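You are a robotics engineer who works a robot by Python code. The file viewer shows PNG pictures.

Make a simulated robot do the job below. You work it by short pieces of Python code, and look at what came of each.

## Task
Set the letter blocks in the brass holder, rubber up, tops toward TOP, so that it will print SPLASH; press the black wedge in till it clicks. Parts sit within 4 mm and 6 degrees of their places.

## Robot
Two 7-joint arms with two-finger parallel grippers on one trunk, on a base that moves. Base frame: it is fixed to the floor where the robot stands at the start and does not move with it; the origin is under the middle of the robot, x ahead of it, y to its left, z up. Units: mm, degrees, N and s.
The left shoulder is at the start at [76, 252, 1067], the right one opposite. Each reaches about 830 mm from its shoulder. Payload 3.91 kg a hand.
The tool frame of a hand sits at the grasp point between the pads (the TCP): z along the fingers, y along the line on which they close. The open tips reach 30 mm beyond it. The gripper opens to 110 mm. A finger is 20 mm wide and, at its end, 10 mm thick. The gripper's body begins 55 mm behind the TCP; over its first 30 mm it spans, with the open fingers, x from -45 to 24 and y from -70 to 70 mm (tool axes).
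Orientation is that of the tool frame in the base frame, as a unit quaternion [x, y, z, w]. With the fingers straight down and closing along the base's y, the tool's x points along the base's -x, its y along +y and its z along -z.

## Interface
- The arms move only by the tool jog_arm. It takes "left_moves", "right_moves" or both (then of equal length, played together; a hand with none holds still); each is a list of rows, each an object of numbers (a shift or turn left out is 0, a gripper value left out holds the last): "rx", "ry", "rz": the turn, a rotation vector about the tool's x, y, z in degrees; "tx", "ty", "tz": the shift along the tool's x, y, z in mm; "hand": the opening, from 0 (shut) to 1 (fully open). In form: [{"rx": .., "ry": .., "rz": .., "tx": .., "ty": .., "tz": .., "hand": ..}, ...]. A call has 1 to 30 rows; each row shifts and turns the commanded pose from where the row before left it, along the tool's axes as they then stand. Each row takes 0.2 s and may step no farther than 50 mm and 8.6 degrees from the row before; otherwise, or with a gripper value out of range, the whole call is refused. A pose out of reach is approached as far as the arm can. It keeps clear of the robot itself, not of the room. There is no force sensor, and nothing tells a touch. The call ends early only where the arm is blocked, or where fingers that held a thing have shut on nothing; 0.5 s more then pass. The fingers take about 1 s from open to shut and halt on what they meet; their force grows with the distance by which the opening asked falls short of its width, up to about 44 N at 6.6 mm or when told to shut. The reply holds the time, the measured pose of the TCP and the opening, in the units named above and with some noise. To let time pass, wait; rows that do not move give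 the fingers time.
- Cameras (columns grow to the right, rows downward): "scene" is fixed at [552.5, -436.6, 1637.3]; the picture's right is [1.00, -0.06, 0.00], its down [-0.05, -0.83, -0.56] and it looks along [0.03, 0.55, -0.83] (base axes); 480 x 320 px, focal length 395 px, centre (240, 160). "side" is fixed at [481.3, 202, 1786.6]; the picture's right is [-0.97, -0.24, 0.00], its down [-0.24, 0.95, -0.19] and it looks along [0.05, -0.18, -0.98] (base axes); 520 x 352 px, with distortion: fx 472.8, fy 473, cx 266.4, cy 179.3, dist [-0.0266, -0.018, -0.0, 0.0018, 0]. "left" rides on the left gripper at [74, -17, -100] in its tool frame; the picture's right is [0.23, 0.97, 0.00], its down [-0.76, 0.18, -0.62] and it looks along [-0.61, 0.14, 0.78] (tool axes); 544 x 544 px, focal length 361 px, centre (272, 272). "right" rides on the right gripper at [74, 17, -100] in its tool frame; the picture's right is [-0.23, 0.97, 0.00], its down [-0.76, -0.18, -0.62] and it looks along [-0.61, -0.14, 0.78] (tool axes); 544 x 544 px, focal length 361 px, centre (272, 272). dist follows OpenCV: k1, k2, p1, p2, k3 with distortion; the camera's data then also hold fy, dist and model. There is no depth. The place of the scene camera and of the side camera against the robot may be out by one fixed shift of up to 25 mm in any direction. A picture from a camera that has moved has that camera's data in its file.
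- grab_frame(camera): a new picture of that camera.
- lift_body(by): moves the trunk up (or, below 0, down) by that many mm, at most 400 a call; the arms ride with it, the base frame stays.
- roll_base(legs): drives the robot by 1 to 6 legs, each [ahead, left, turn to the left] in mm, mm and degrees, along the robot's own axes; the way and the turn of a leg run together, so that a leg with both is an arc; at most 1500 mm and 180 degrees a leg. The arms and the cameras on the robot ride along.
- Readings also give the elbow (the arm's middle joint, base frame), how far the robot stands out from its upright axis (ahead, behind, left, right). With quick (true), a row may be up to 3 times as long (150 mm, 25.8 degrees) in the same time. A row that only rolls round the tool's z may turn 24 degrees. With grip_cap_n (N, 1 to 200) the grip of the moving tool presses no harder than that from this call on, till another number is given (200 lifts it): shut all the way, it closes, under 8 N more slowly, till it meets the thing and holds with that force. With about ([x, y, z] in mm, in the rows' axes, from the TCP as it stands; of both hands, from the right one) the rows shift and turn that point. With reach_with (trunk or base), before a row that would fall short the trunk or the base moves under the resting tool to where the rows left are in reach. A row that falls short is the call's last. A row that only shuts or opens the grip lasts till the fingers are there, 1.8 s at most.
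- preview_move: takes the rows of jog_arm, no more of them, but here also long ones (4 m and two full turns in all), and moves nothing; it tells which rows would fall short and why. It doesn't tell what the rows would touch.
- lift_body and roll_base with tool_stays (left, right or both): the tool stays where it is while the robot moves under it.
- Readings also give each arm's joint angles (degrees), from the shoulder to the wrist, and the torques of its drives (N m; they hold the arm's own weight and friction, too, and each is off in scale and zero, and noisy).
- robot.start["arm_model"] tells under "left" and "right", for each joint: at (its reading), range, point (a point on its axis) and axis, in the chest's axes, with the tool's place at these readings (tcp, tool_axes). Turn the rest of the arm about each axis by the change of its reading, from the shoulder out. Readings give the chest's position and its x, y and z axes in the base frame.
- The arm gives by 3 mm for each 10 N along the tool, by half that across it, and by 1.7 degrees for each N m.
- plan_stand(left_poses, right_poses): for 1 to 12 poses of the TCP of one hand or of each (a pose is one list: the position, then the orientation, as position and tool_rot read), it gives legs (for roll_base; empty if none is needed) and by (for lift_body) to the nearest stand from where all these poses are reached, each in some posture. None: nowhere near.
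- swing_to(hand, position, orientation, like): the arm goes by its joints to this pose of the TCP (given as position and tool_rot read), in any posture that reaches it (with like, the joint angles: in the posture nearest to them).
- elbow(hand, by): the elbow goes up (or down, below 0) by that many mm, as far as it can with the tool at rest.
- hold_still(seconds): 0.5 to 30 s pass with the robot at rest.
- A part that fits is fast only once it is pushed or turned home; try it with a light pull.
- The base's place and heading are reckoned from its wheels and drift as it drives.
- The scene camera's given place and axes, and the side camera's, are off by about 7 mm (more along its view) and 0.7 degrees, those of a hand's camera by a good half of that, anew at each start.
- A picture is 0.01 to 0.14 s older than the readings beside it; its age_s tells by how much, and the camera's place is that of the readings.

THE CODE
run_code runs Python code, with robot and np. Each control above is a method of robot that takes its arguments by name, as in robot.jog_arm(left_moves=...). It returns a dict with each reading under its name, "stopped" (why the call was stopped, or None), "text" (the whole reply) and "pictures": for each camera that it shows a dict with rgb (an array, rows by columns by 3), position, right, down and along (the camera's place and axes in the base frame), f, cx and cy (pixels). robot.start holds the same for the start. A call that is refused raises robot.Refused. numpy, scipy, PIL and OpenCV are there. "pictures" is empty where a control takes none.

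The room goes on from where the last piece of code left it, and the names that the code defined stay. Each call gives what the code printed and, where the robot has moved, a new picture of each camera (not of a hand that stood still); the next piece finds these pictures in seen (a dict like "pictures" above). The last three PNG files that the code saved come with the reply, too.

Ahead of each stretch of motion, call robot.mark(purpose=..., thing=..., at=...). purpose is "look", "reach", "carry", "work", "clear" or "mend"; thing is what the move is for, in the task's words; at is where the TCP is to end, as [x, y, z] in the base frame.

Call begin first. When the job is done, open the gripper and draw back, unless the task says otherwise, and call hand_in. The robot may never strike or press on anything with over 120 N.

Request:
begin()

```text
The code runs in /workdir/runs/start0.
time: 0.0
left_position: [444.7, 349.0, 1157.1]
left_tool_rot: [0.0, 1.0, 0.0, 0.001]
left_gripper_width: 110.0
left_joint angles: [13.5, 132.4, 40.0, 96.2, 131.6, -97.9, 31.1]
left_joint torques: [10.75, 8.42, 5.92, -5.18, 0.03, -0.03, -0.08]
left_elbow: [172.6, 487.1, 1288.3]
right_position: [411.5, -126.3, 1120.4]
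right_tool_rot: [0.001, 1.0, 0.0, -0.001]
right_gripper_width: 110.0
right_joint angles: [139.5, 30.2, -66.8, 105.7, -64.5, 115.2, -95.4]
right_joint torques: [16.43, 0.82, 9.62, -1.27, -0.08, 0.34, 0.28]
right_elbow: [357.2, -396.4, 1168.9]
trunk travel left (down, up): [-330.0, 185.0]
robot x, y, heading: [1.5, 1.1, 0.3]
stands out: [494.0, 311.0, 565.0, 467.0]
chest position: [58.4, 0.4, 1078.8]
chest axes: [[0.8483, 0.0, -0.5296], [0.0, 1.0, 0.0], [0.5296, 0.0, 0.8483]]
at 0 s; pictures: scene, right, left, side
```

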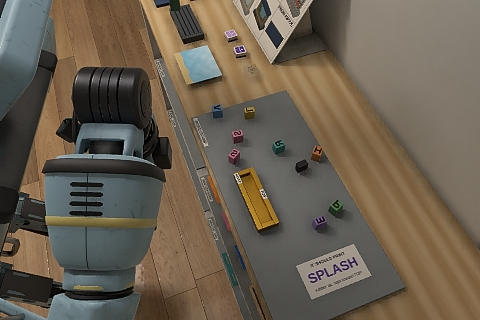

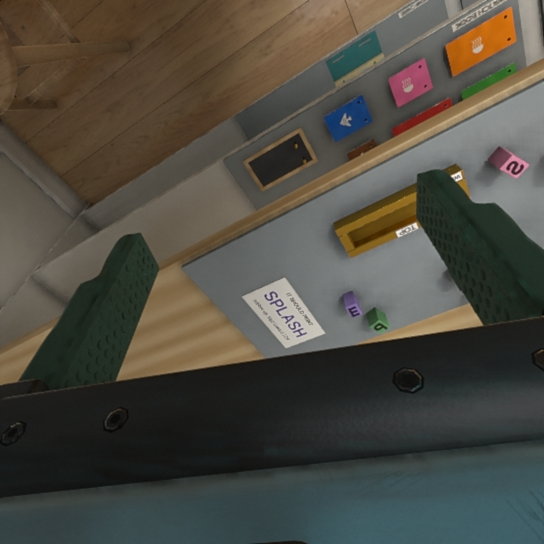

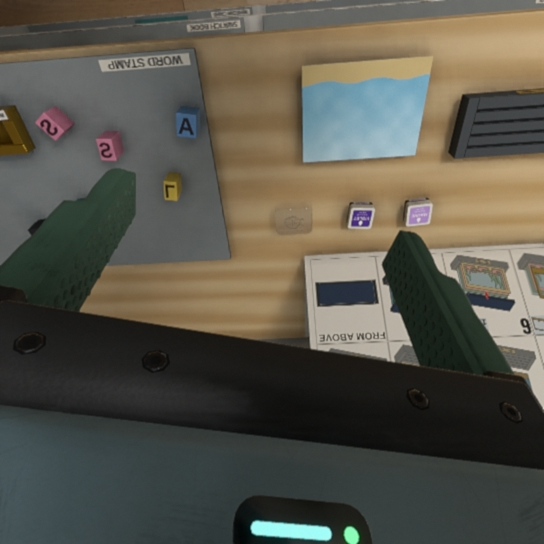

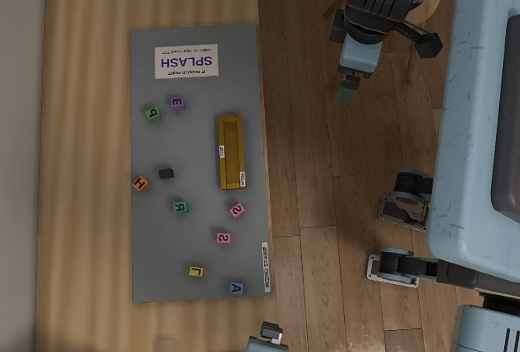

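```python
from PIL import Image
import cv2, json
S=robot.start
print(S.keys())
print(S['arm_model'])
P0=S['pictures']
for k,p in P0.items():
    print(k,{a:b for a,b in p.items() if a!='rgb'})
def crop(p,box,s,name):
    im=Image.fromarray(p['rgb'] if isinstance(p,dict) else p).crop(box)
    im=im.resize((int(im.width*s),int(im.height*s)),Image.BICUBIC); im.save(name)
crop(P0['side'],(120,20,290,310),5,'a.png')
crop(P0['scene'],(180,80,410,320),5,'b.png')
crop(P0['right'],(220,120,544,370),4,'c.png')
```

```text
dict_keys(['stopped', 'text', 'time', 'left_position', 'left_tool_rot', 'left_gripper_width', 'left_joint angles', 'left_joint torques', 'left_elbow', 'right_position', 'right_tool_rot', 'right_gripper_width', 'right_joint angles', 'right_joint torques', 'right_elbow', 'trunk travel left (down, up)', 'robot x, y, heading', 'stands out', 'chest position', 'chest axes', 'pictures', 'arm_model'])
{'left': {'at': [13.48, 132.4, 40.01, 96.18, 131.65, -97.87, 31.06], 'range': [[-66.0, 170.0], [-23.0, 147.0], [-147.0, 147.0], [2.0, 144.0], [-164.0, 164.0], [-115.0, 115.0], [-172.0, 172.0]], 'point': [[20.0, 182.0, 0.0], [20.0, 252.0, 0.0], [4.3, 325.7, 65.5], [-13.3, 484.7, 237.4], [47.7, 455.2, 314.7], [182.9, 348.5, 432.9], [212.1, 348.5, 386.3]], 'axis': [[0.0, -1.0, 0.0], [0.9724, 0.0, 0.2331], [0.1572, -0.7384, -0.6557], [0.7571, 0.5165, -0.4001], [-0.6473, 0.5106, -0.5659], [-0.4374, -0.8569, -0.2728], [-0.5298, 0.0004, 0.8481]], 'slides': [False, False, False, False, False, False, False], 'tcp': [283.6, 348.4, 271.8], 'tool_axes': [[-0.8481, -0.0005, -0.5298], [-0.0002, 1.0, -0.0006], [0.5298, -0.0004, -0.8481]]}, 'right': {'at': [139.52, 30.15, -66.77, 105.73, -64.45, 115.16, -95.44], 'range': [[-66.0, 170.0], [-23.0, 147.0], [-147.0, 147.0], [2.0, 144.0], [-164.0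, 164.0], [-115.0, 115.0], [-172.0, 172.0]], 'point': [[20.0, -182.0, 0.0], [20.0, -252.0, 0.0], [76.0, -302.1, 65.7], [206.8, -395.3, 237.1], [208.0, -314.8, 300.9], [176.2, -126.6, 385.8], [205.3, -126.6, 339.1]], 'axis': [[0.0, -1.0, 0.0], [0.7606, 0.0, -0.6492], [0.5614, -0.5023, 0.6577], [-0.8276, -0.341, 0.4459], [-0.1525, 0.901, 0.4061], [-0.8443, 0.0948, -0.5274], [0.5298, 0.0, -0.8481]], 'slides': [False, False, False, False, False, False, False], 'tcp': [276.8, -126.6, 224.6], 'tool_axes': [[-0.8481, 0.0, -0.5298], [0.0, 1.0, 0.0], [0.5298, 0.0, -0.8481]]}}
scene {'position': array([ 552.5, -436.6, 1637.3]), 'right': array([ 0.9983, -0.0581,  0.    ]), 'down': array([-0.0483, -0.83  , -0.5557]), 'along': array([ 0.0323,  0.5547, -0.8314]), 'f': 394.9, 'cx': 240.0, 'cy': 160.0, 'age_s': 0.081}
right {'position': array([ 338.2, -110.6, 1220.9]), 'right': array([0.2271, 0.9739, 0.    ]), 'down': array([ 0.7617, -0.1777,  0.623 ]), 'along': array([ 0.6067, -0.1414, -0.7822]), 'f': 361.1, 'cx': 272.0, 'cy': 272.0, 'age_s': 0.065}
left {'position': array([ 369.1,  332.2, 1258.1]), 'right': array([-2.273e-01,  9.738e-01,  7.000e-04]), 'down': array([0.7611, 0.1772, 0.624 ]), 'along': array([ 0.6075,  0.1424, -0.7815]), 'f': 361.1, 'cx': 272.0, 'cy': 272.0, 'age_s': 0.095}
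side {'position': array([ 481.3,  202. , 1786.6]), 'right': array([-0.9702, -0.2424,  0.    ]), 'down': array([-0.2381,  0.9527, -0.1887]), 'along': array([ 0.0458, -0.1831, -0.982 ]), 'f': 472.8, 'cx': 266.4, 'cy': 179.3, 'fy': 473.0, 'dist': array([-0.0266, -0.018 , -0.    ,  0.0018,  0.    ]), 'model': 'radial', 'age_s': 0.071}
at 0 s; pictures: a.png, b.png, c.png
```

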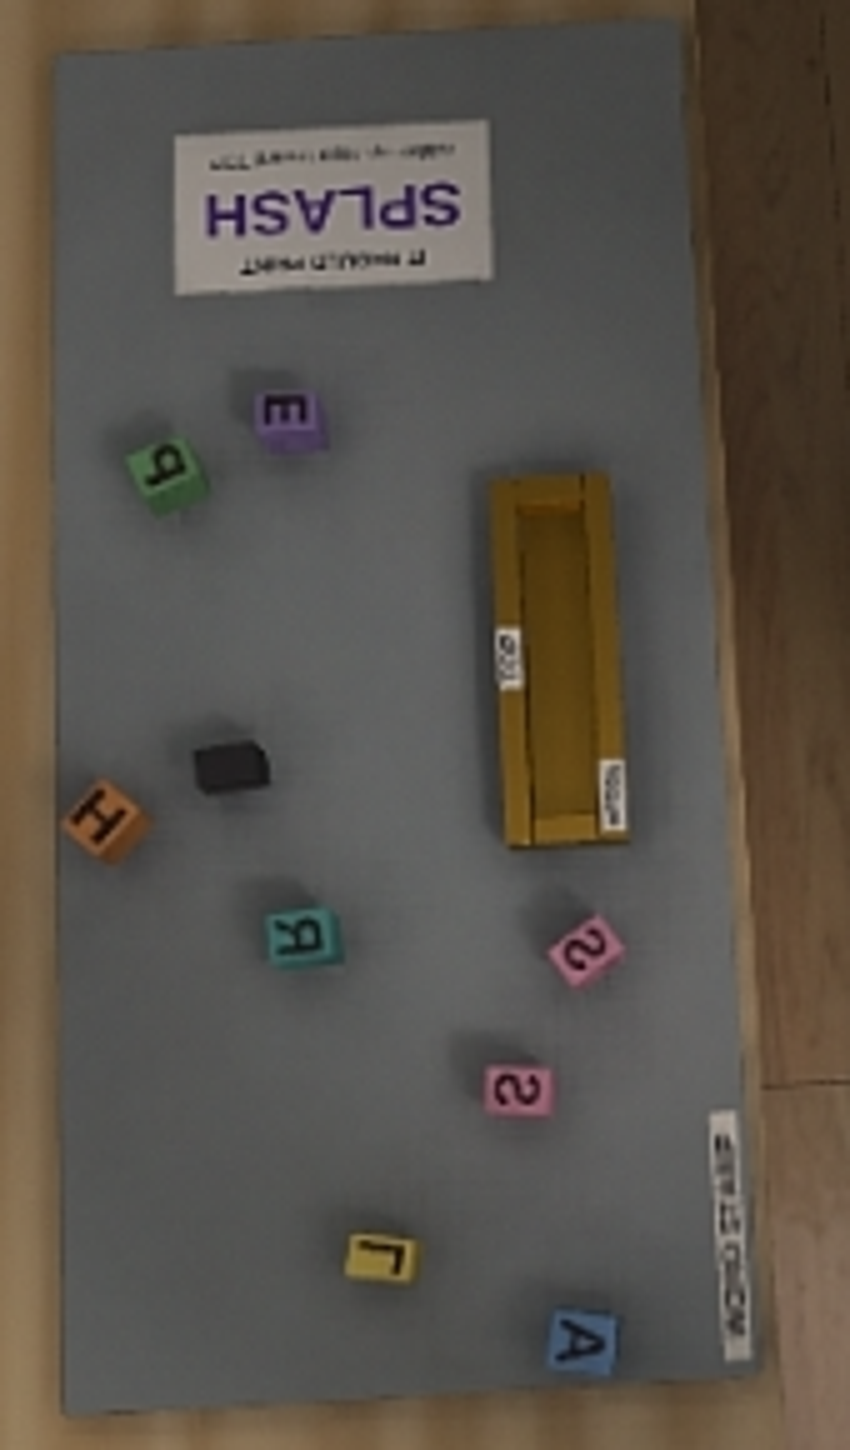

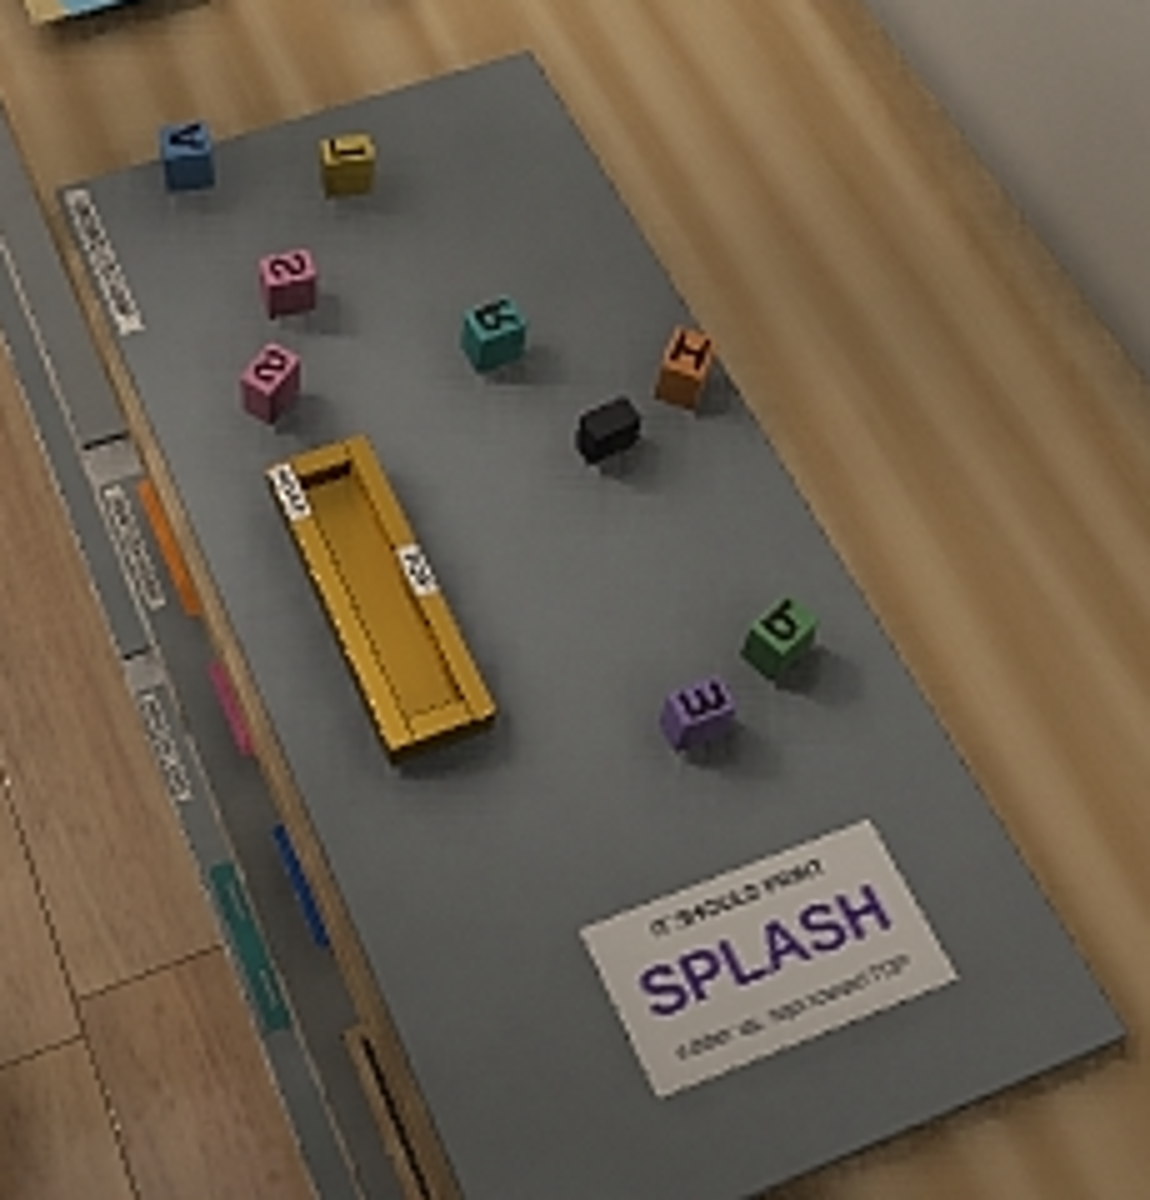

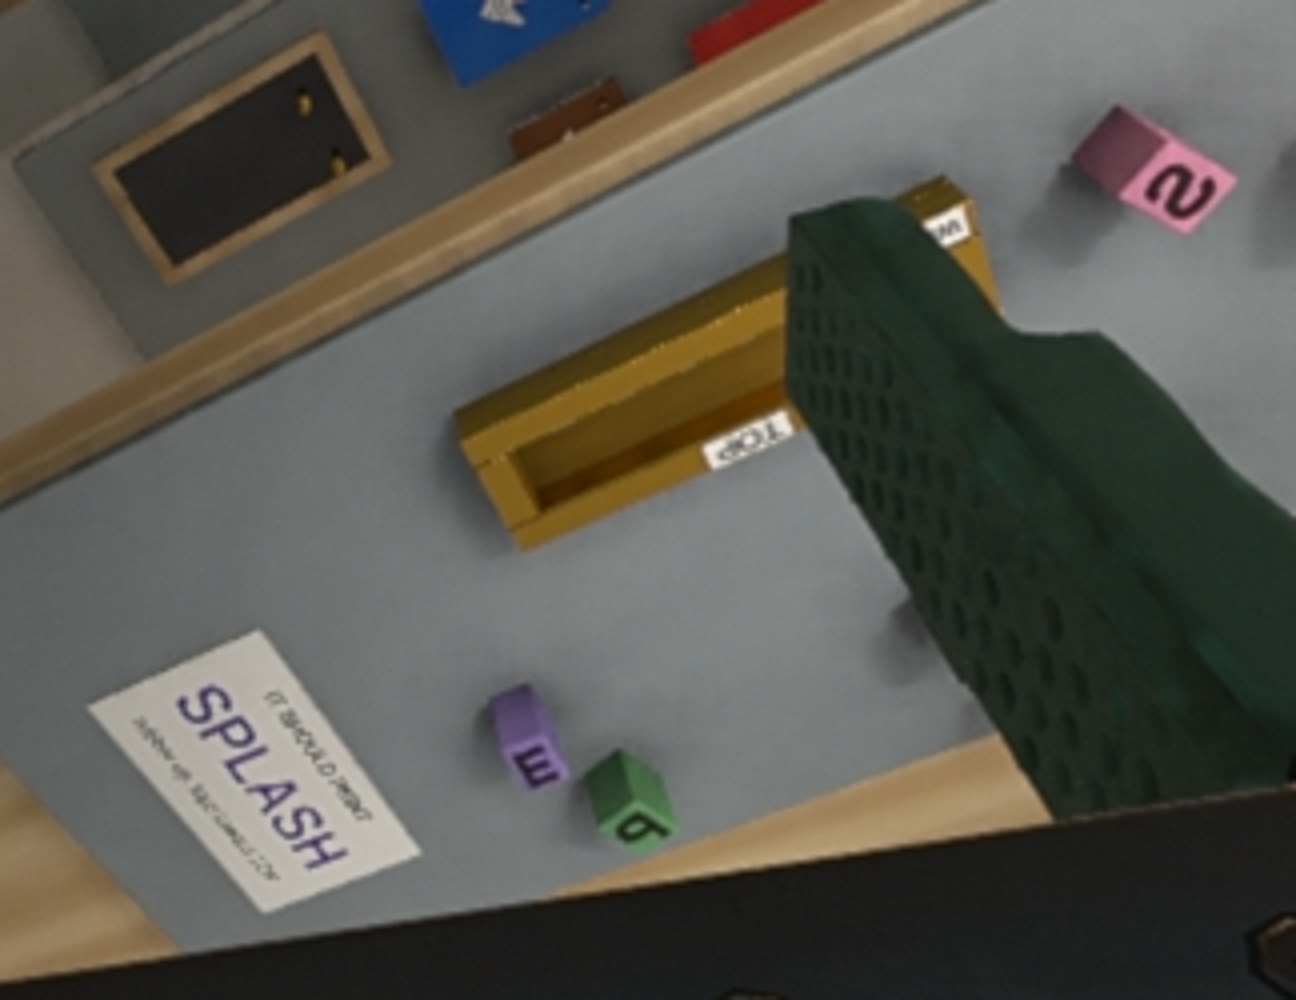

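```python
from scipy.spatial.transform import Rotation as Rot
from scipy.optimize import least_squares
def avg(cam,n=8):
    ps=[robot.grab_frame(camera=cam)['pictures'][cam] for _ in range(n)]
    p=dict(ps[0]); p['rgb']=np.clip(np.mean([q['rgb'].astype(float) for q in ps],0)+.5,0,255).astype(np.uint8)
    for k in ['position','right','down','along']: p[k]=np.mean([q[k] for q in ps],0)
    return p
A0={c:avg(c,12) for c in ['scene','side','left','right']}
def ray(p,uv):
    u,v=uv
    x=(u-p['cx'])/p['f']; y=(v-p['cy'])/p.get('fy',p['f'])
    if 'dist' in p:
        x,y=cv2.undistortPoints(np.array([[[x,y]]],float),np.eye(3),np.array(p['dist'],float))[0,0]
    d=x*np.array(p['right'])+y*np.array(p['down'])+np.array(p['along'])
    return np.array(p['position'],float),d/np.linalg.norm(d)
def proj(p,X):
    X=np.atleast_2d(np.array(X,float))-p['position']
    z=X@p['along']; x=X@p['right']/z; y=X@p['down']/z
    if 'dist' in p:
        k1,k2,p1,p2,k3=p['dist']; r2=x*x+y*y; k=1+k1*r2+k2*r2**2+k3*r2**3
        x,y=x*k+2*p1*x*y+p2*(r2+2*x*x), y*k+p1*(r2+2*y*y)+2*p2*x*y
    return np.stack([x*p['f']+p['cx'],y*p.get('fy',p['f'])+p['cy']],1)
def onz(p,uv,z):
    o,d=ray(p,uv); return o+d*(z-o[2])/d[2]
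def tri(obs):
    A=np.zeros((3,3));b=np.zeros(3)
    for p,uv in obs:
        o,d=ray(p,uv); M=np.eye(3)-np.outer(d,d); A+=M;b+=M@o
    X=np.linalg.solve(A,b)
    return X,[np.round(proj(p,X)[0]-uv,1) for p,uv in obs]
np.set_printoptions(precision=2,suppress=True)
crop(A0['side'],(120,20,290,310),5,'a.png')
crop(A0['scene'],(180,80,410,320),5,'b.png')
crop(A0['left'],(0,30,250,280),5,'c.png')
```

```text
at 0 s; pictures: a.png, b.png, c.png
```

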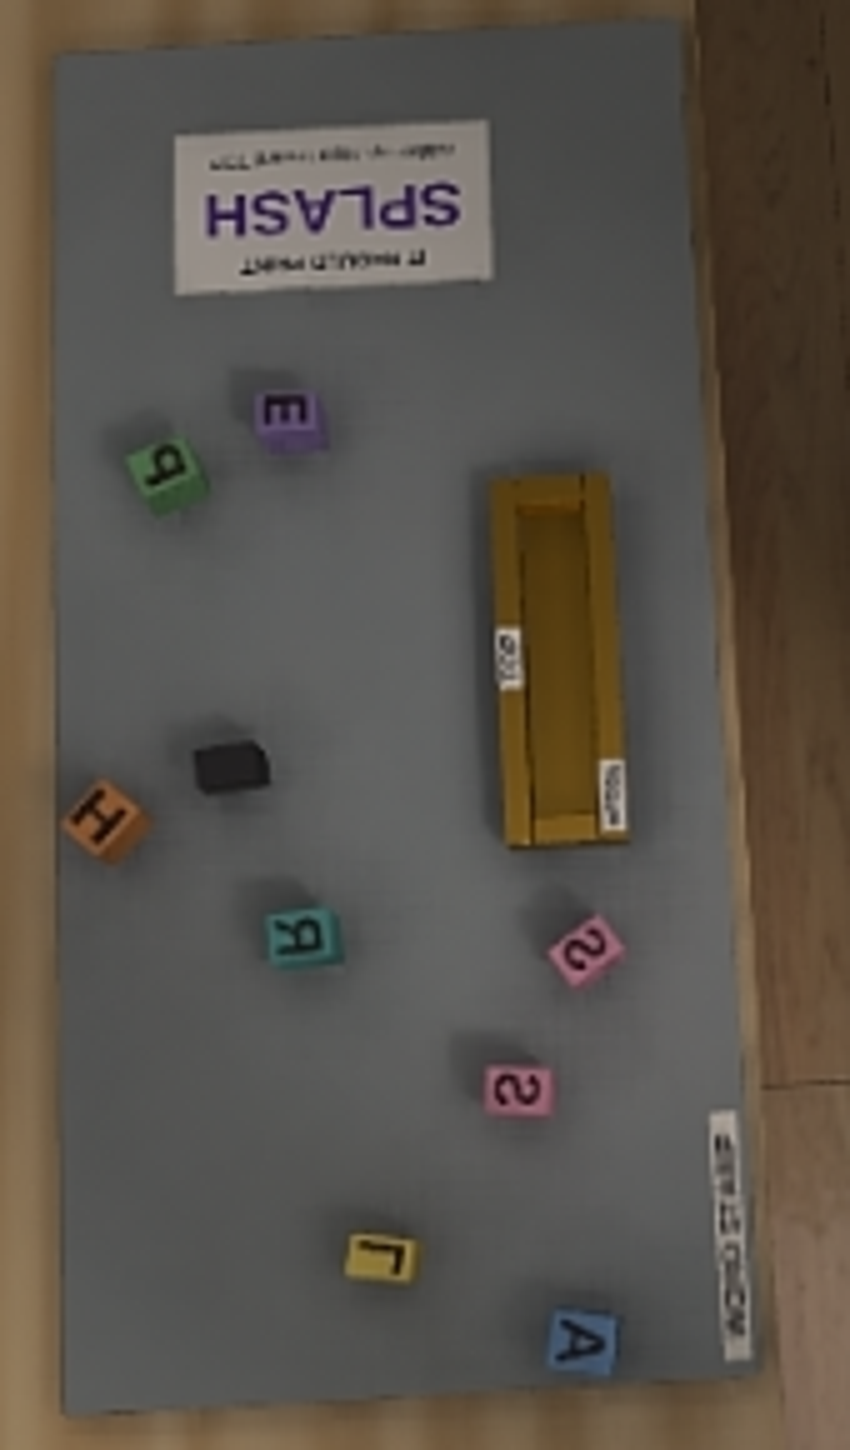

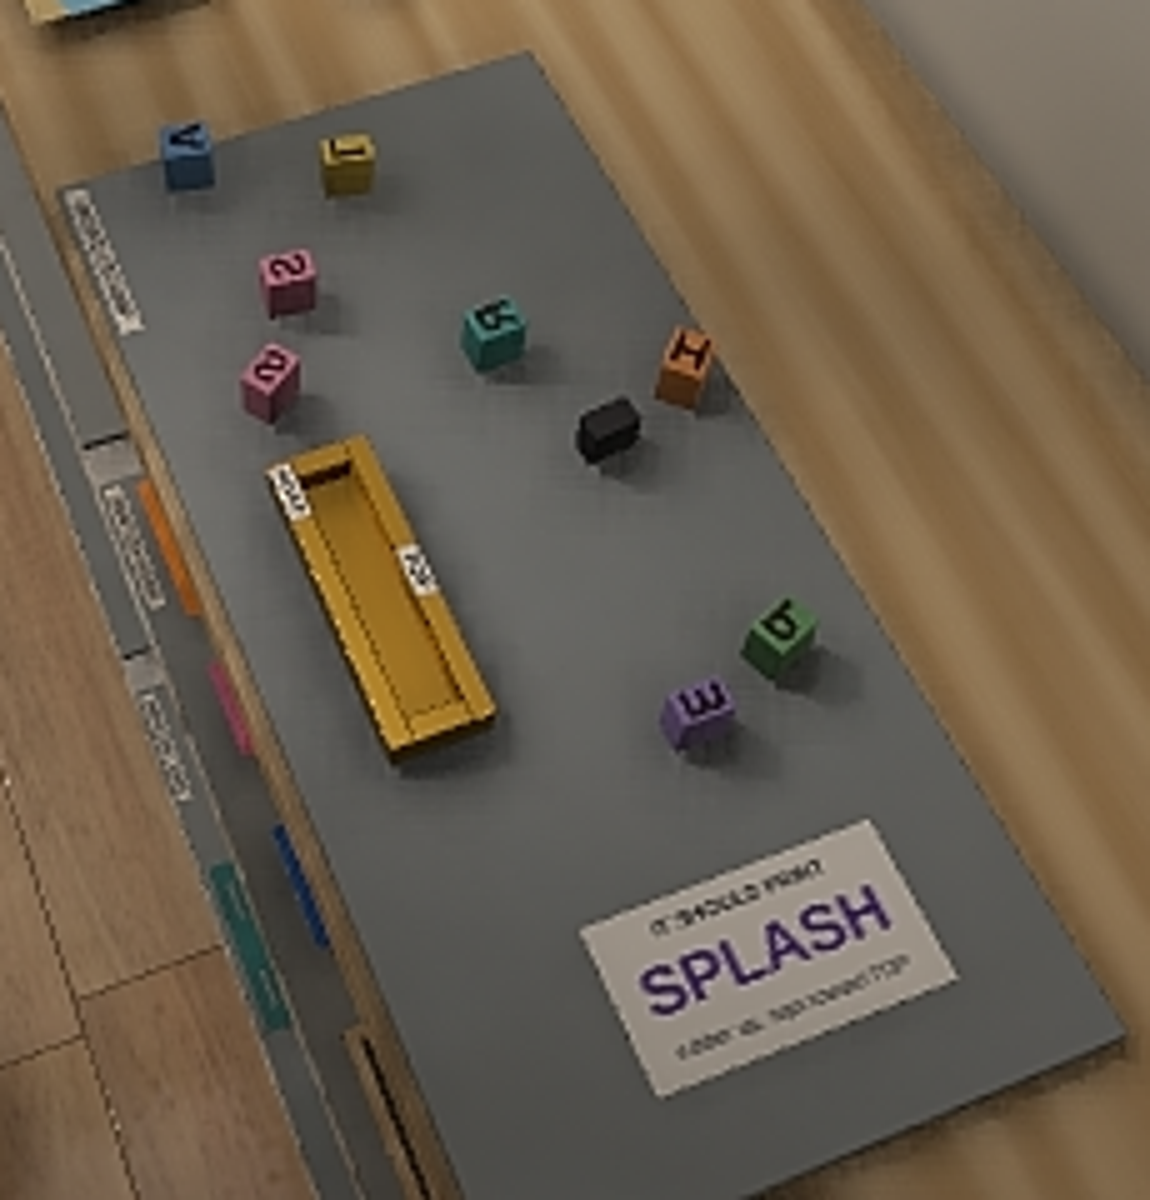

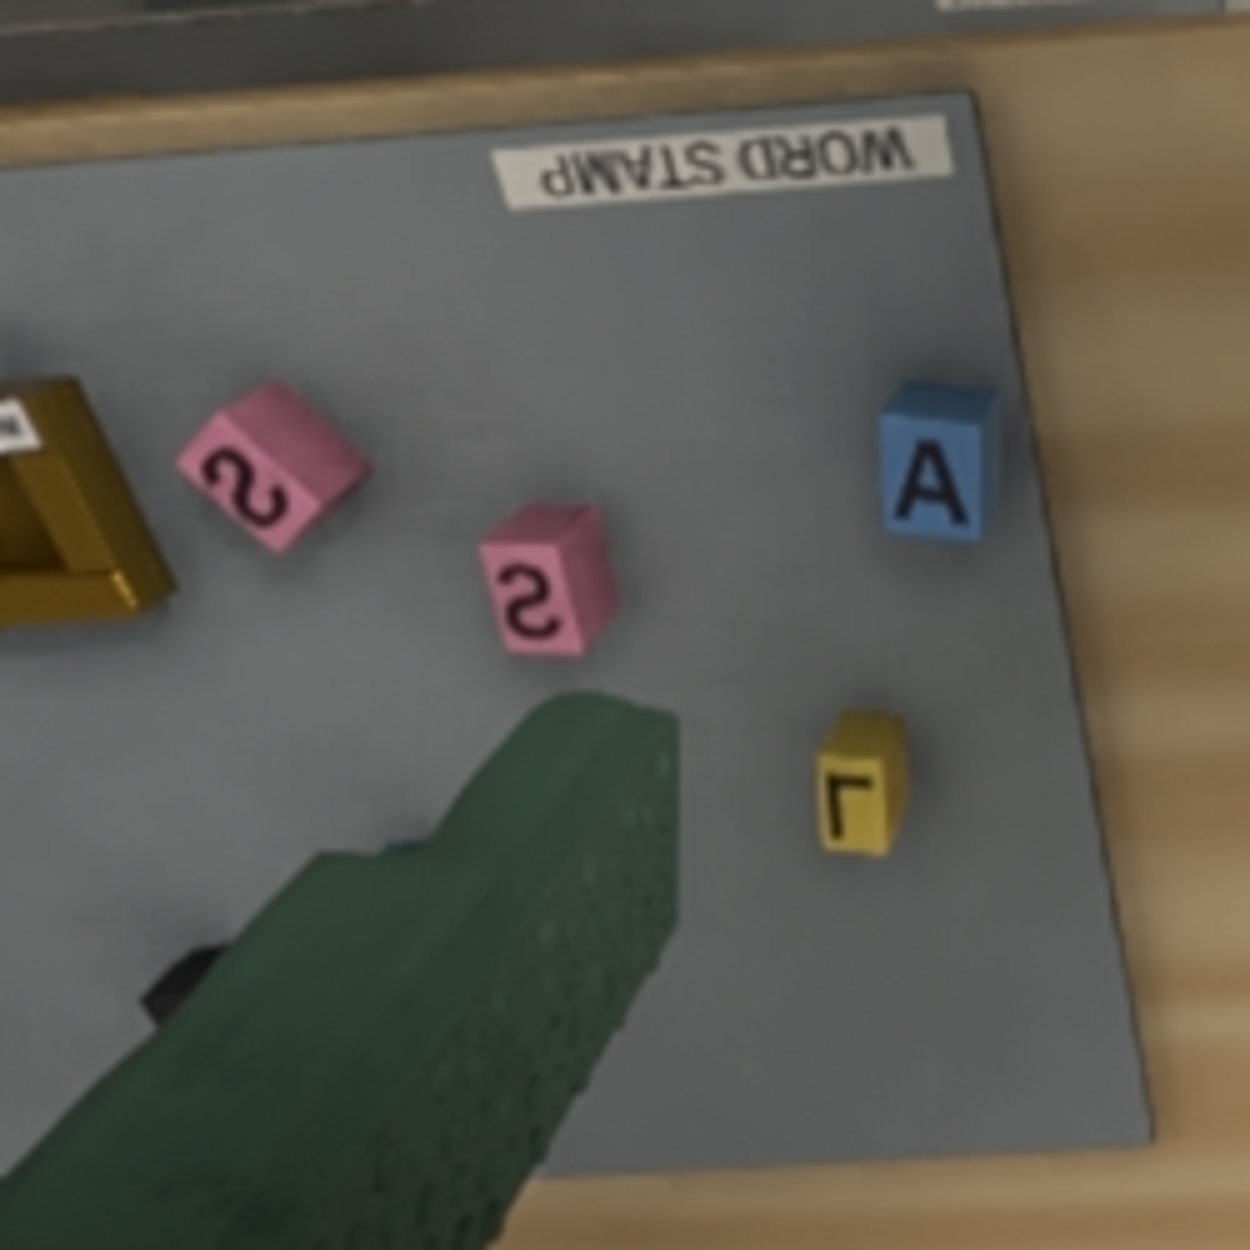

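```python
sd=lambda x,y:('side',np.array([120+x/5,20+y/5]))
sc=lambda x,y:('scene',np.array([180+x/5,80+y/5]))
lf=lambda x,y:('left',np.array([x/5,30+y/5]))
rt=lambda x,y:('right',np.array([220+x/4,120+y/4]))
O={
'matNL':[sd(765,1375),sc(56,187),lf(972,93)],
'matFL':[sd(63,1415),sc(530,51),lf(1152,1141)],
'matFR':[sd(57,58),sc(1127,1033)],
'matNR':[sd(680,18),('right',np.array([181.5,267]))],
'card1':[sd(494,279),sc(580,930),rt(260,629)],
'card2':[sd(175,294),sc(869,819),rt(423,853)],
'card3':[sd(175,136),sc(959,977),rt(266,913)],
'card4':[sd(489,120),sc(661,1098),rt(87,707)],
'hNR':[sd(610,473),sc(393,752),rt(460,436)],
'hFR':[sd(490,479),sc(495,710),rt(524,550)],
'hNL':[sd(630,842),sc(265,467),rt(970,199)],
'hFL':[sd(506,847),sc(362,435),lf(135,615)],
'S1':[sd(586,948),sc(270,366),lf(245,487),rt(1180,191)],
'S2':[sd(517,1090),sc(287,266),lf(530,602)],
'A':[sd(581,1342),sc(186,137),lf(932,477)],
'L':[sd(379,1258),sc(347,148),lf(852,806)],
'P':[sd(160,466),sc(783,620),rt(643,830)],
'E':[sd(285,410),sc(703,698),rt(536,766)],
'H':[sd(100,816),sc(690,351)],
'R':[sd(298,936),sc(494,316)],
'W':[sd(225,762),sc(611,415)],
}
for k,o in O.items():
    X,e=tri([(A0[c],uv) for c,uv in o]); print(k,X,e)
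```

```text
matNL [452.73 257.59 806.1 ] [array([0.5, 5.8]), array([-2.7,  2.3]), array([-6.8, 10.8])]
matFL [725.08 342.01 802.21] [array([0.4, 5.3]), array([-1.7,  3.3]), array([-3.5,  6.4])]
matFR [ 897.54 -225.79  831.16] [array([-1. , -0.4]), array([-1.1,  0.2])]
matNR [ 639.94 -329.51  781.8 ] [array([-0.3,  2.5]), array([-3.2,  1.9])]
card1 [ 682.16 -170.63  811.  ] [array([0. , 3.8]), array([-2.3,  3.3]), array([0.2, 6.4])]
card2 [ 815.99 -129.19  812.83] [array([-0.1,  4. ]), array([-1.8,  3.1]), array([-0.4,  5.5])]
card3 [ 837.97 -200.9   813.55] [array([-0.3,  3.7]), array([-1.9,  3.5]), array([0. , 5.1])]
card4 [ 704.6  -242.73  811.97] [array([-0.3,  3.6]), array([-2.7,  4. ]), array([1., 6.])]
hNR [607.34 -90.78 826.16] [array([0.2, 4.5]), array([-2.8,  2.9]), array([-1.1,  8.8])]
hFR [655.11 -75.04 829.27] [array([0.4, 4.5]), array([-2.3,  2.9]), array([-1.,  8.])]
hNL [558.36  59.61 829.94] [array([0.8, 3.8]), array([-2.6,  1.8]), array([-2.9, 10. ])]
hFL [606.9   73.98 824.69] [array([1.1, 4.3]), array([-2.3,  3.3]), array([-2.4,  9.6])]
S1 [561.13 111.34 836.05] [array([1.7, 6.4]), array([-3.5,  2.8]), array([-2.4,  8.6]), array([-5.1,  6.7])]
S2 [575.92 171.18 835.36] [array([0.8, 5.2]), array([-2.1,  3.2]), array([-4.2,  9.1])]
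A [525.87 261.25 835.43] [array([0.9, 5.9]), array([-2.4,  3. ]), array([-5.7, 10.1])]
L [612.31 248.64 834.26] [array([0.7, 5.3]), array([-1.9,  3.2]), array([-4.3,  8. ])]
P [789.18 -44.03 841.8 ] [array([0.3, 4.3]), array([-1.5,  2.7]), array([-1.,  6.])]
E [745.78 -80.53 841.39] [array([0. , 4.1]), array([-2. ,  3.1]), array([-0.5,  6.4])]
H [769.52  98.3  860.98] [array([-1. , -0.3]), array([-0.8,  0.2])]
R [678.68 125.35 860.09] [array([-0.7, -0.2]), array([-0.5,  0.1])]
W [726.95  64.85 859.75] [array([-0.8, -0.2]), array([-0.6,  0.2])]
at 0 s; pictures: none, as the robot has not moved
```

```python
def adj(p,dt,dr):
    q=dict(p); R=Rot.from_rotvec(np.radians(dr)).as_matrix()
    q['position']=np.array(p['position'])+dt
    for k in ['right','down','along']: q[k]=R@np.array(p[k])
    return q
cams=['scene','side','left','right']
keys=list(O)
flat=[k for k in keys if k.startswith(('mat','card'))]; tops=['S1','S2','A','L','P','E','H','R']; hs=[k for k in keys if k[0]=='h']
X0=np.array([tri([(A0[c],uv) for c,uv in O[k]])[0] for k in keys])
def unp(x):
    sh=x[:3]; C={c:adj(A0[c],x[3+6*i:6+6*i]+(sh if i<2 else 0),x[6+6*i:9+6*i]) for i,c in enumerate(cams)}
    return C,dict(zip(keys,x[30:].reshape(-1,3))),x[27:30]
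def res(x):
    C,X,z=unp(x); r=list(x[:3]/14)
    for i in range(4):
        r+=list(x[3+6*i:6+6*i]/(5 if i<2 else 2.5))+list(x[6+6*i:9+6*i]/(.5 if i<2 else .25))
    for k in keys:
        for c,uv in O[k]: r+=list((proj(C[c],X[k])[0]-uv)/.4)
    for g,zz in zip([flat,tops,hs],z): r+=[(X[k][2]-zz)/.3 for k in g]
    return np.array(r)
s=least_squares(res,np.r_[np.zeros(27),810,835,826,X0.ravel()],loss='soft_l1')
C0,XX,zz=unp(s.x); print(s.cost,s.x[:3],s.x[3:27].reshape(4,6),zz)
for k in keys: print(k,XX[k],[np.round(proj(C0[c],XX[k])[0]-uv,1) for c,uv in O[k]])
cov=np.linalg.inv(s.jac.T@s.jac); print(np.sqrt(np.diag(cov))[27:36])
```

```text
24.278920687711718 [-15.83   4.98  -0.39] [[-0.41 -5.83 -0.   -0.02  0.41 -0.26]
 [-0.95  9.2  -0.05  0.07  0.   -0.18]
 [-0.27 -1.84  1.24  0.17 -0.12  0.07]
 [ 0.62  1.58 -1.22  0.16  0.28  0.02]] [808.79 838.59 826.44]
matNL [441.34 263.35 808.76] [array([-0.8,  0.4]), array([ 0. , -0.2]), array([-0.3, -0.2])]
matFL [710.25 345.51 808.72] [array([ 0.3, -0.2]), array([-0.3, -0.2]), array([0. , 0.9])]
matFR [ 886.9  -222.52  808.74] [array([-0.1, -0.7]), array([-0.1, -0.3])]
matNR [ 616.39 -306.01  808.75] [array([0.6, 0.1]), array([0.1, 0.3])]
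card1 [ 667.4  -165.21  808.83] [array([-0.2, -0.2]), array([ 0., -0.]), array([ 0. , -0.4])]
card2 [ 801.52 -124.03  808.83] [array([-0. ,  0.3]), array([0.1, 0. ]), array([-0.2, -0. ])]
card3 [ 823.54 -195.76  808.86] [array([-0.3,  0.4]), array([0. , 0.1]), array([-0.3, -0.2])]
card4 [ 689.99 -237.3   808.86] [array([-0.6, -0.1]), array([-0.1,  0.3]), array([ 0.2, -0.3])]
hNR [592.15 -85.24 826.33] [array([ 0.2, -0.1]), array([-0.7, -0.4]), array([-0. ,  0.5])]
hFR [640.87 -69.61 826.46] [array([0.1, 0.3]), array([0.1, 0.2]), array([-0. ,  0.1])]
hNL [545.71  65.33 826.45] [array([-0.2, -0.9]), array([ 0.2, -0.1]), array([ 0.1, -0.3])]
hFL [593.67  79.72 826.53] [array([ 0.3, -0.7]), array([0.2, 0.1]), array([ 0.4, -0. ])]
S1 [550.47 115.73 838.6 ] [array([-0.1,  0.3]), array([-0., -0.]), array([-0.1, -0.1]), array([-0.1,  0.1])]
S2 [563.02 177.   838.61] [array([-0.1,  0. ]), array([ 0.2, -0. ]), array([-0. , -0.1])]
A [513.29 266.4  838.58] [array([0.1, 0.3]), array([-0.2,  0.2]), array([-0.1,  0.1])]
L [598.89 253.62 838.59] [array([ 0.1, -0.1]), array([-0., -0.]), array([0., 0.])]
P [774.76 -39.04 838.57] [array([0.4, 0.1]), array([ 0.3, -0.1]), array([-0. ,  0.1])]
E [731.13 -75.54 838.58] [array([ 0. , -0.1]), array([-0.1,  0.2]), array([0.2, 0.1])]
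H [757.31 110.45 838.6 ] [array([-0.2, -0. ]), array([-0.2,  0.1])]
R [664.39 138.43 838.6 ] [array([0.1, 0.1]), array([0.2, 0. ])]
W [713.57  76.35 837.81] [array([0., 0.]), array([ 0., -0.])]
[5.46 5.09 5.27 2.57 3.4  5.47 4.68 4.1  5.47]
at 0 s; pictures: none, as the robot has not moved
```

```python
def rect(p,c,z,half=25,s=8,ang=0,hw=None):
    # top view: picture up = heading ang, picture left = ang+90
    hw=hw or half
    a=np.radians(ang); u=np.array([np.cos(a),np.sin(a),0]); v=np.array([-np.sin(a),np.cos(a),0])
    H,W=int(2*half*s),int(2*hw*s)
    jj,ii=np.meshgrid((np.arange(W)+.5)/s-hw,(np.arange(H)+.5)/s-half)
    X=np.array([c[0],c[1],z])-ii[...,None]*u-jj[...,None]*v
    uv=(proj(p,X.reshape(-1,3))-.5).reshape(H,W,2).astype(np.float32)
    return cv2.remap(p['rgb'],uv[...,0],uv[...,1],cv2.INTER_CUBIC)
def gam(im,g=.7): return (255*(im/255.)**g).astype(np.uint8)
names=['S1','P','L','A','S2','H','W']
Image.fromarray(gam(np.vstack([np.hstack([rect(C0[c],XX[k],838.6,25,4) for k in names]) for c in cams]))).save('a.png')
hc=np.mean([XX[k] for k in hs],0); print(hc)
Image.fromarray(gam(np.vstack([rect(C0[c],hc,826.4,38,6,17.2,100) for c in ['scene','side','right']]))).save('b.png')
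crop(A0['side'],(240,0,520,352),3,'c.png')
for uv in [(367,258),(380,205),(376,220)]: print(onz(C0['side'],uv,60))
```

```text
[593.1   -2.45 826.44]
[122.7   90.08  60.  ]
[ 115.   -110.15   60.  ]
[118.38 -52.37  60.  ]
at 0 s; pictures: a.png, b.png, c.png
```

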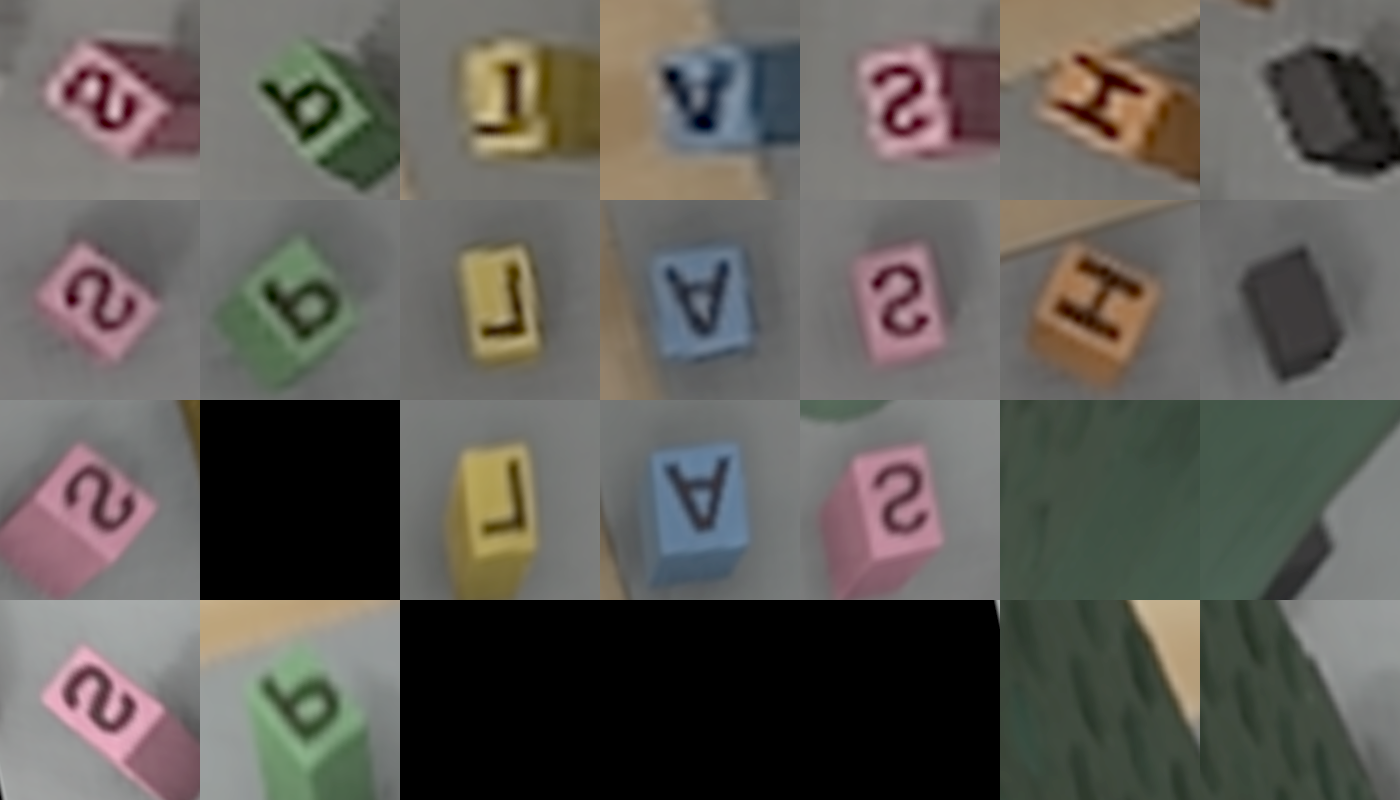

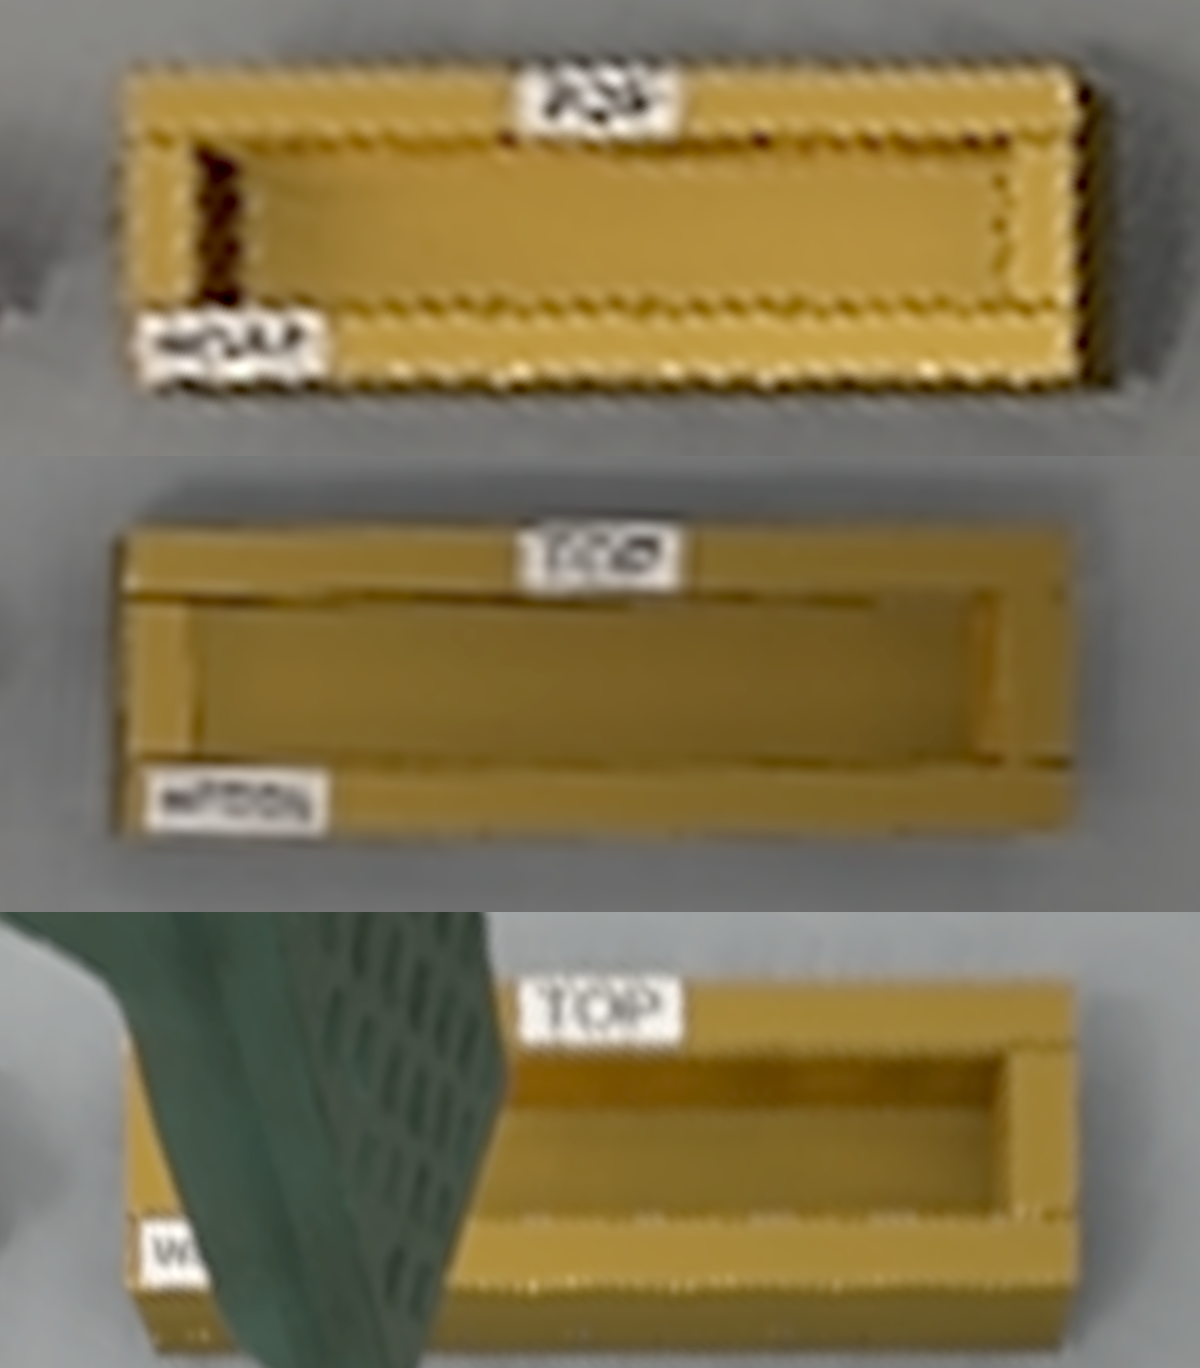

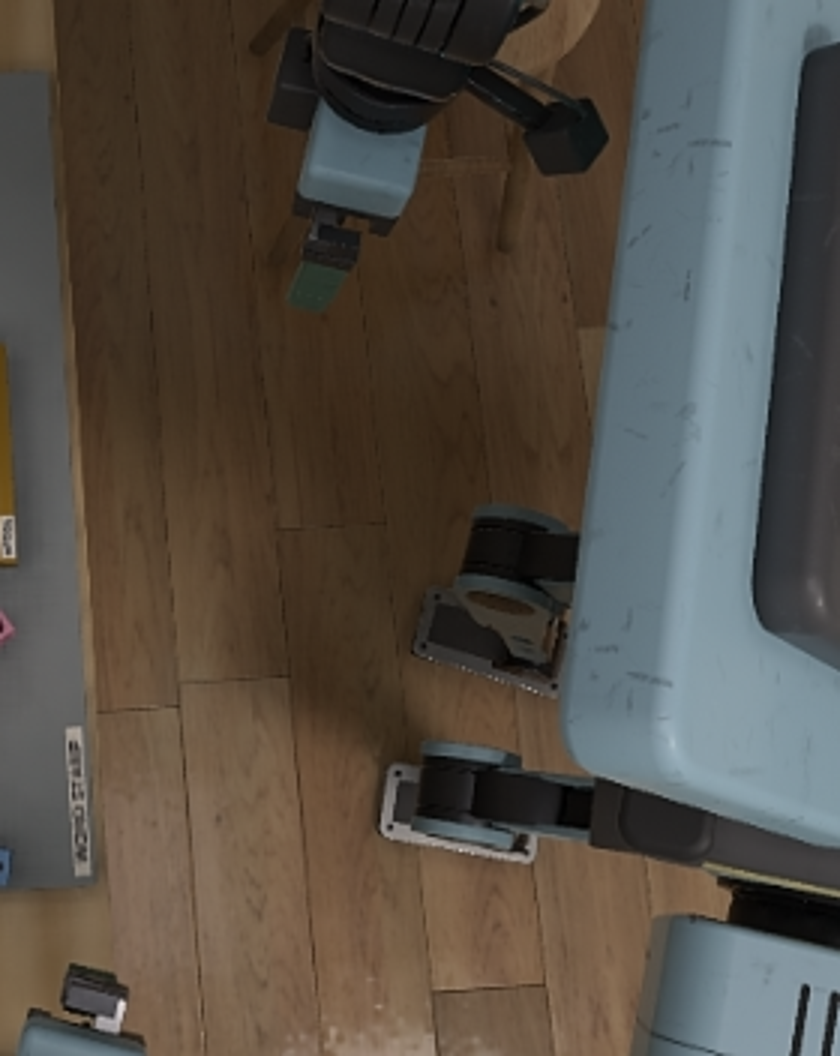

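```python
def Rpsi(psi): return Rot.from_euler('z',psi,degrees=True)*Rot.from_quat([0,1,0,0])
def pose(p,psi): return list(map(float,p))+list(map(float,Rpsi(psi).as_quat()))
head={'S1':50,'P':-135,'L':7,'A':187,'S2':11,'H':68,'W':25}
for hand in ['left','right']:
  for off in [-90,90]:
    ps=[pose([*XX[k][:2],857],head[k]+off) for k in names]+[pose([610,-58,860],17.2+off),pose([575,55,860],17.2+off),pose([775,-39,920],-135+off)]
    r=robot.plan_stand(**{hand+'_poses':ps}); print(hand,off,r['text'])
    for k,pp in zip(names+['h0','h1'],ps):
        r=robot.plan_stand(**{hand+'_poses':[pp]}); print('   ',k,r['text'].replace('\n',' '))
```

```text
left -90 legs: [[150.0, -150.0, 0.0], [0.0, 0.0, -15.0]]
by: 0.0
    S1 legs: [] by: 0.0
    P legs: [[225.0, -150.0, 0.0]] by: 0.0
    L legs: [] by: -100.0
    A legs: [] by: 0.0
    S2 legs: [] by: 0.0
    H legs: [[225.0, -75.0, 0.0]] by: 0.0
    W legs: [[150.0, -75.0, 0.0]] by: 0.0
    h0 legs: [[75.0, -75.0, 0.0]] by: 0.0
    h1 legs: [[0.0, -75.0, 0.0]] by: 0.0
left 90 legs: [[150.0, -150.0, 0.0], [0.0, 0.0, -15.0]]
by: 0.0
    S1 legs: [] by: 0.0
    P legs: [[225.0, -150.0, 0.0]] by: 0.0
    L legs: [] by: -100.0
    A legs: [] by: 0.0
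    S2 legs: [] by: 0.0
    H legs: [[225.0, -75.0, 0.0]] by: 0.0
    W legs: [[150.0, -75.0, 0.0]] by: 0.0
    h0 legs: [[75.0, -75.0, 0.0]] by: 0.0
    h1 legs: [[0.0, -75.0, 0.0]] by: 0.0
right -90 legs: [[150.0, 150.0, 0.0], [0.0, 0.0, 15.0]]
by: 0.0
    S1 legs: [[75.0, 75.0, 0.0]] by: 0.0
    P legs: [[150.0, 75.0, 0.0], [0.0, 0.0, 15.0]] by: 0.0
    L legs: [[150.0, 150.0, 0.0]] by: 0.0
    A legs: [[75.0, 150.0, 0.0]] by: 0.0
    S2 legs: [[150.0, 75.0, 0.0]] by: 0.0
    H legs: [[150.0, 150.0, 0.0], [0.0, 0.0, 15.0]] by: 0.0
    W legs: [[150.0, 150.0, 0.0]] by: 0.0
    h0 legs: [[75.0, 0.0, 0.0]] by: 0.0
    h1 legs: [[75.0, 75.0, 0.0]] by: 0.0
right 90 legs: [[150.0, 150.0, 0.0], [0.0, 0.0, 15.0]]
by: 0.0
    S1 legs: [[75.0, 75.0, 0.0]] by: 0.0
    P legs: [[150.0, 75.0, 0.0], [0.0, 0.0, 15.0]] by: 0.0
    L legs: [[150.0, 150.0, 0.0]] by: 0.0
    A legs: [[75.0, 150.0, 0.0]] by: 0.0
    S2 legs: [[150.0, 75.0, 0.0]] by: 0.0
    H legs: [[150.0, 150.0, 0.0], [0.0, 0.0, 15.0]] by: 0.0
    W legs: [[150.0, 150.0, 0.0]] by: 0.0
    h0 legs: [[75.0, 0.0, 0.0]] by: 0.0
    h1 legs: [[75.0, 75.0, 0.0]] by: 0.0
at 0 s; pictures: scene, side
```

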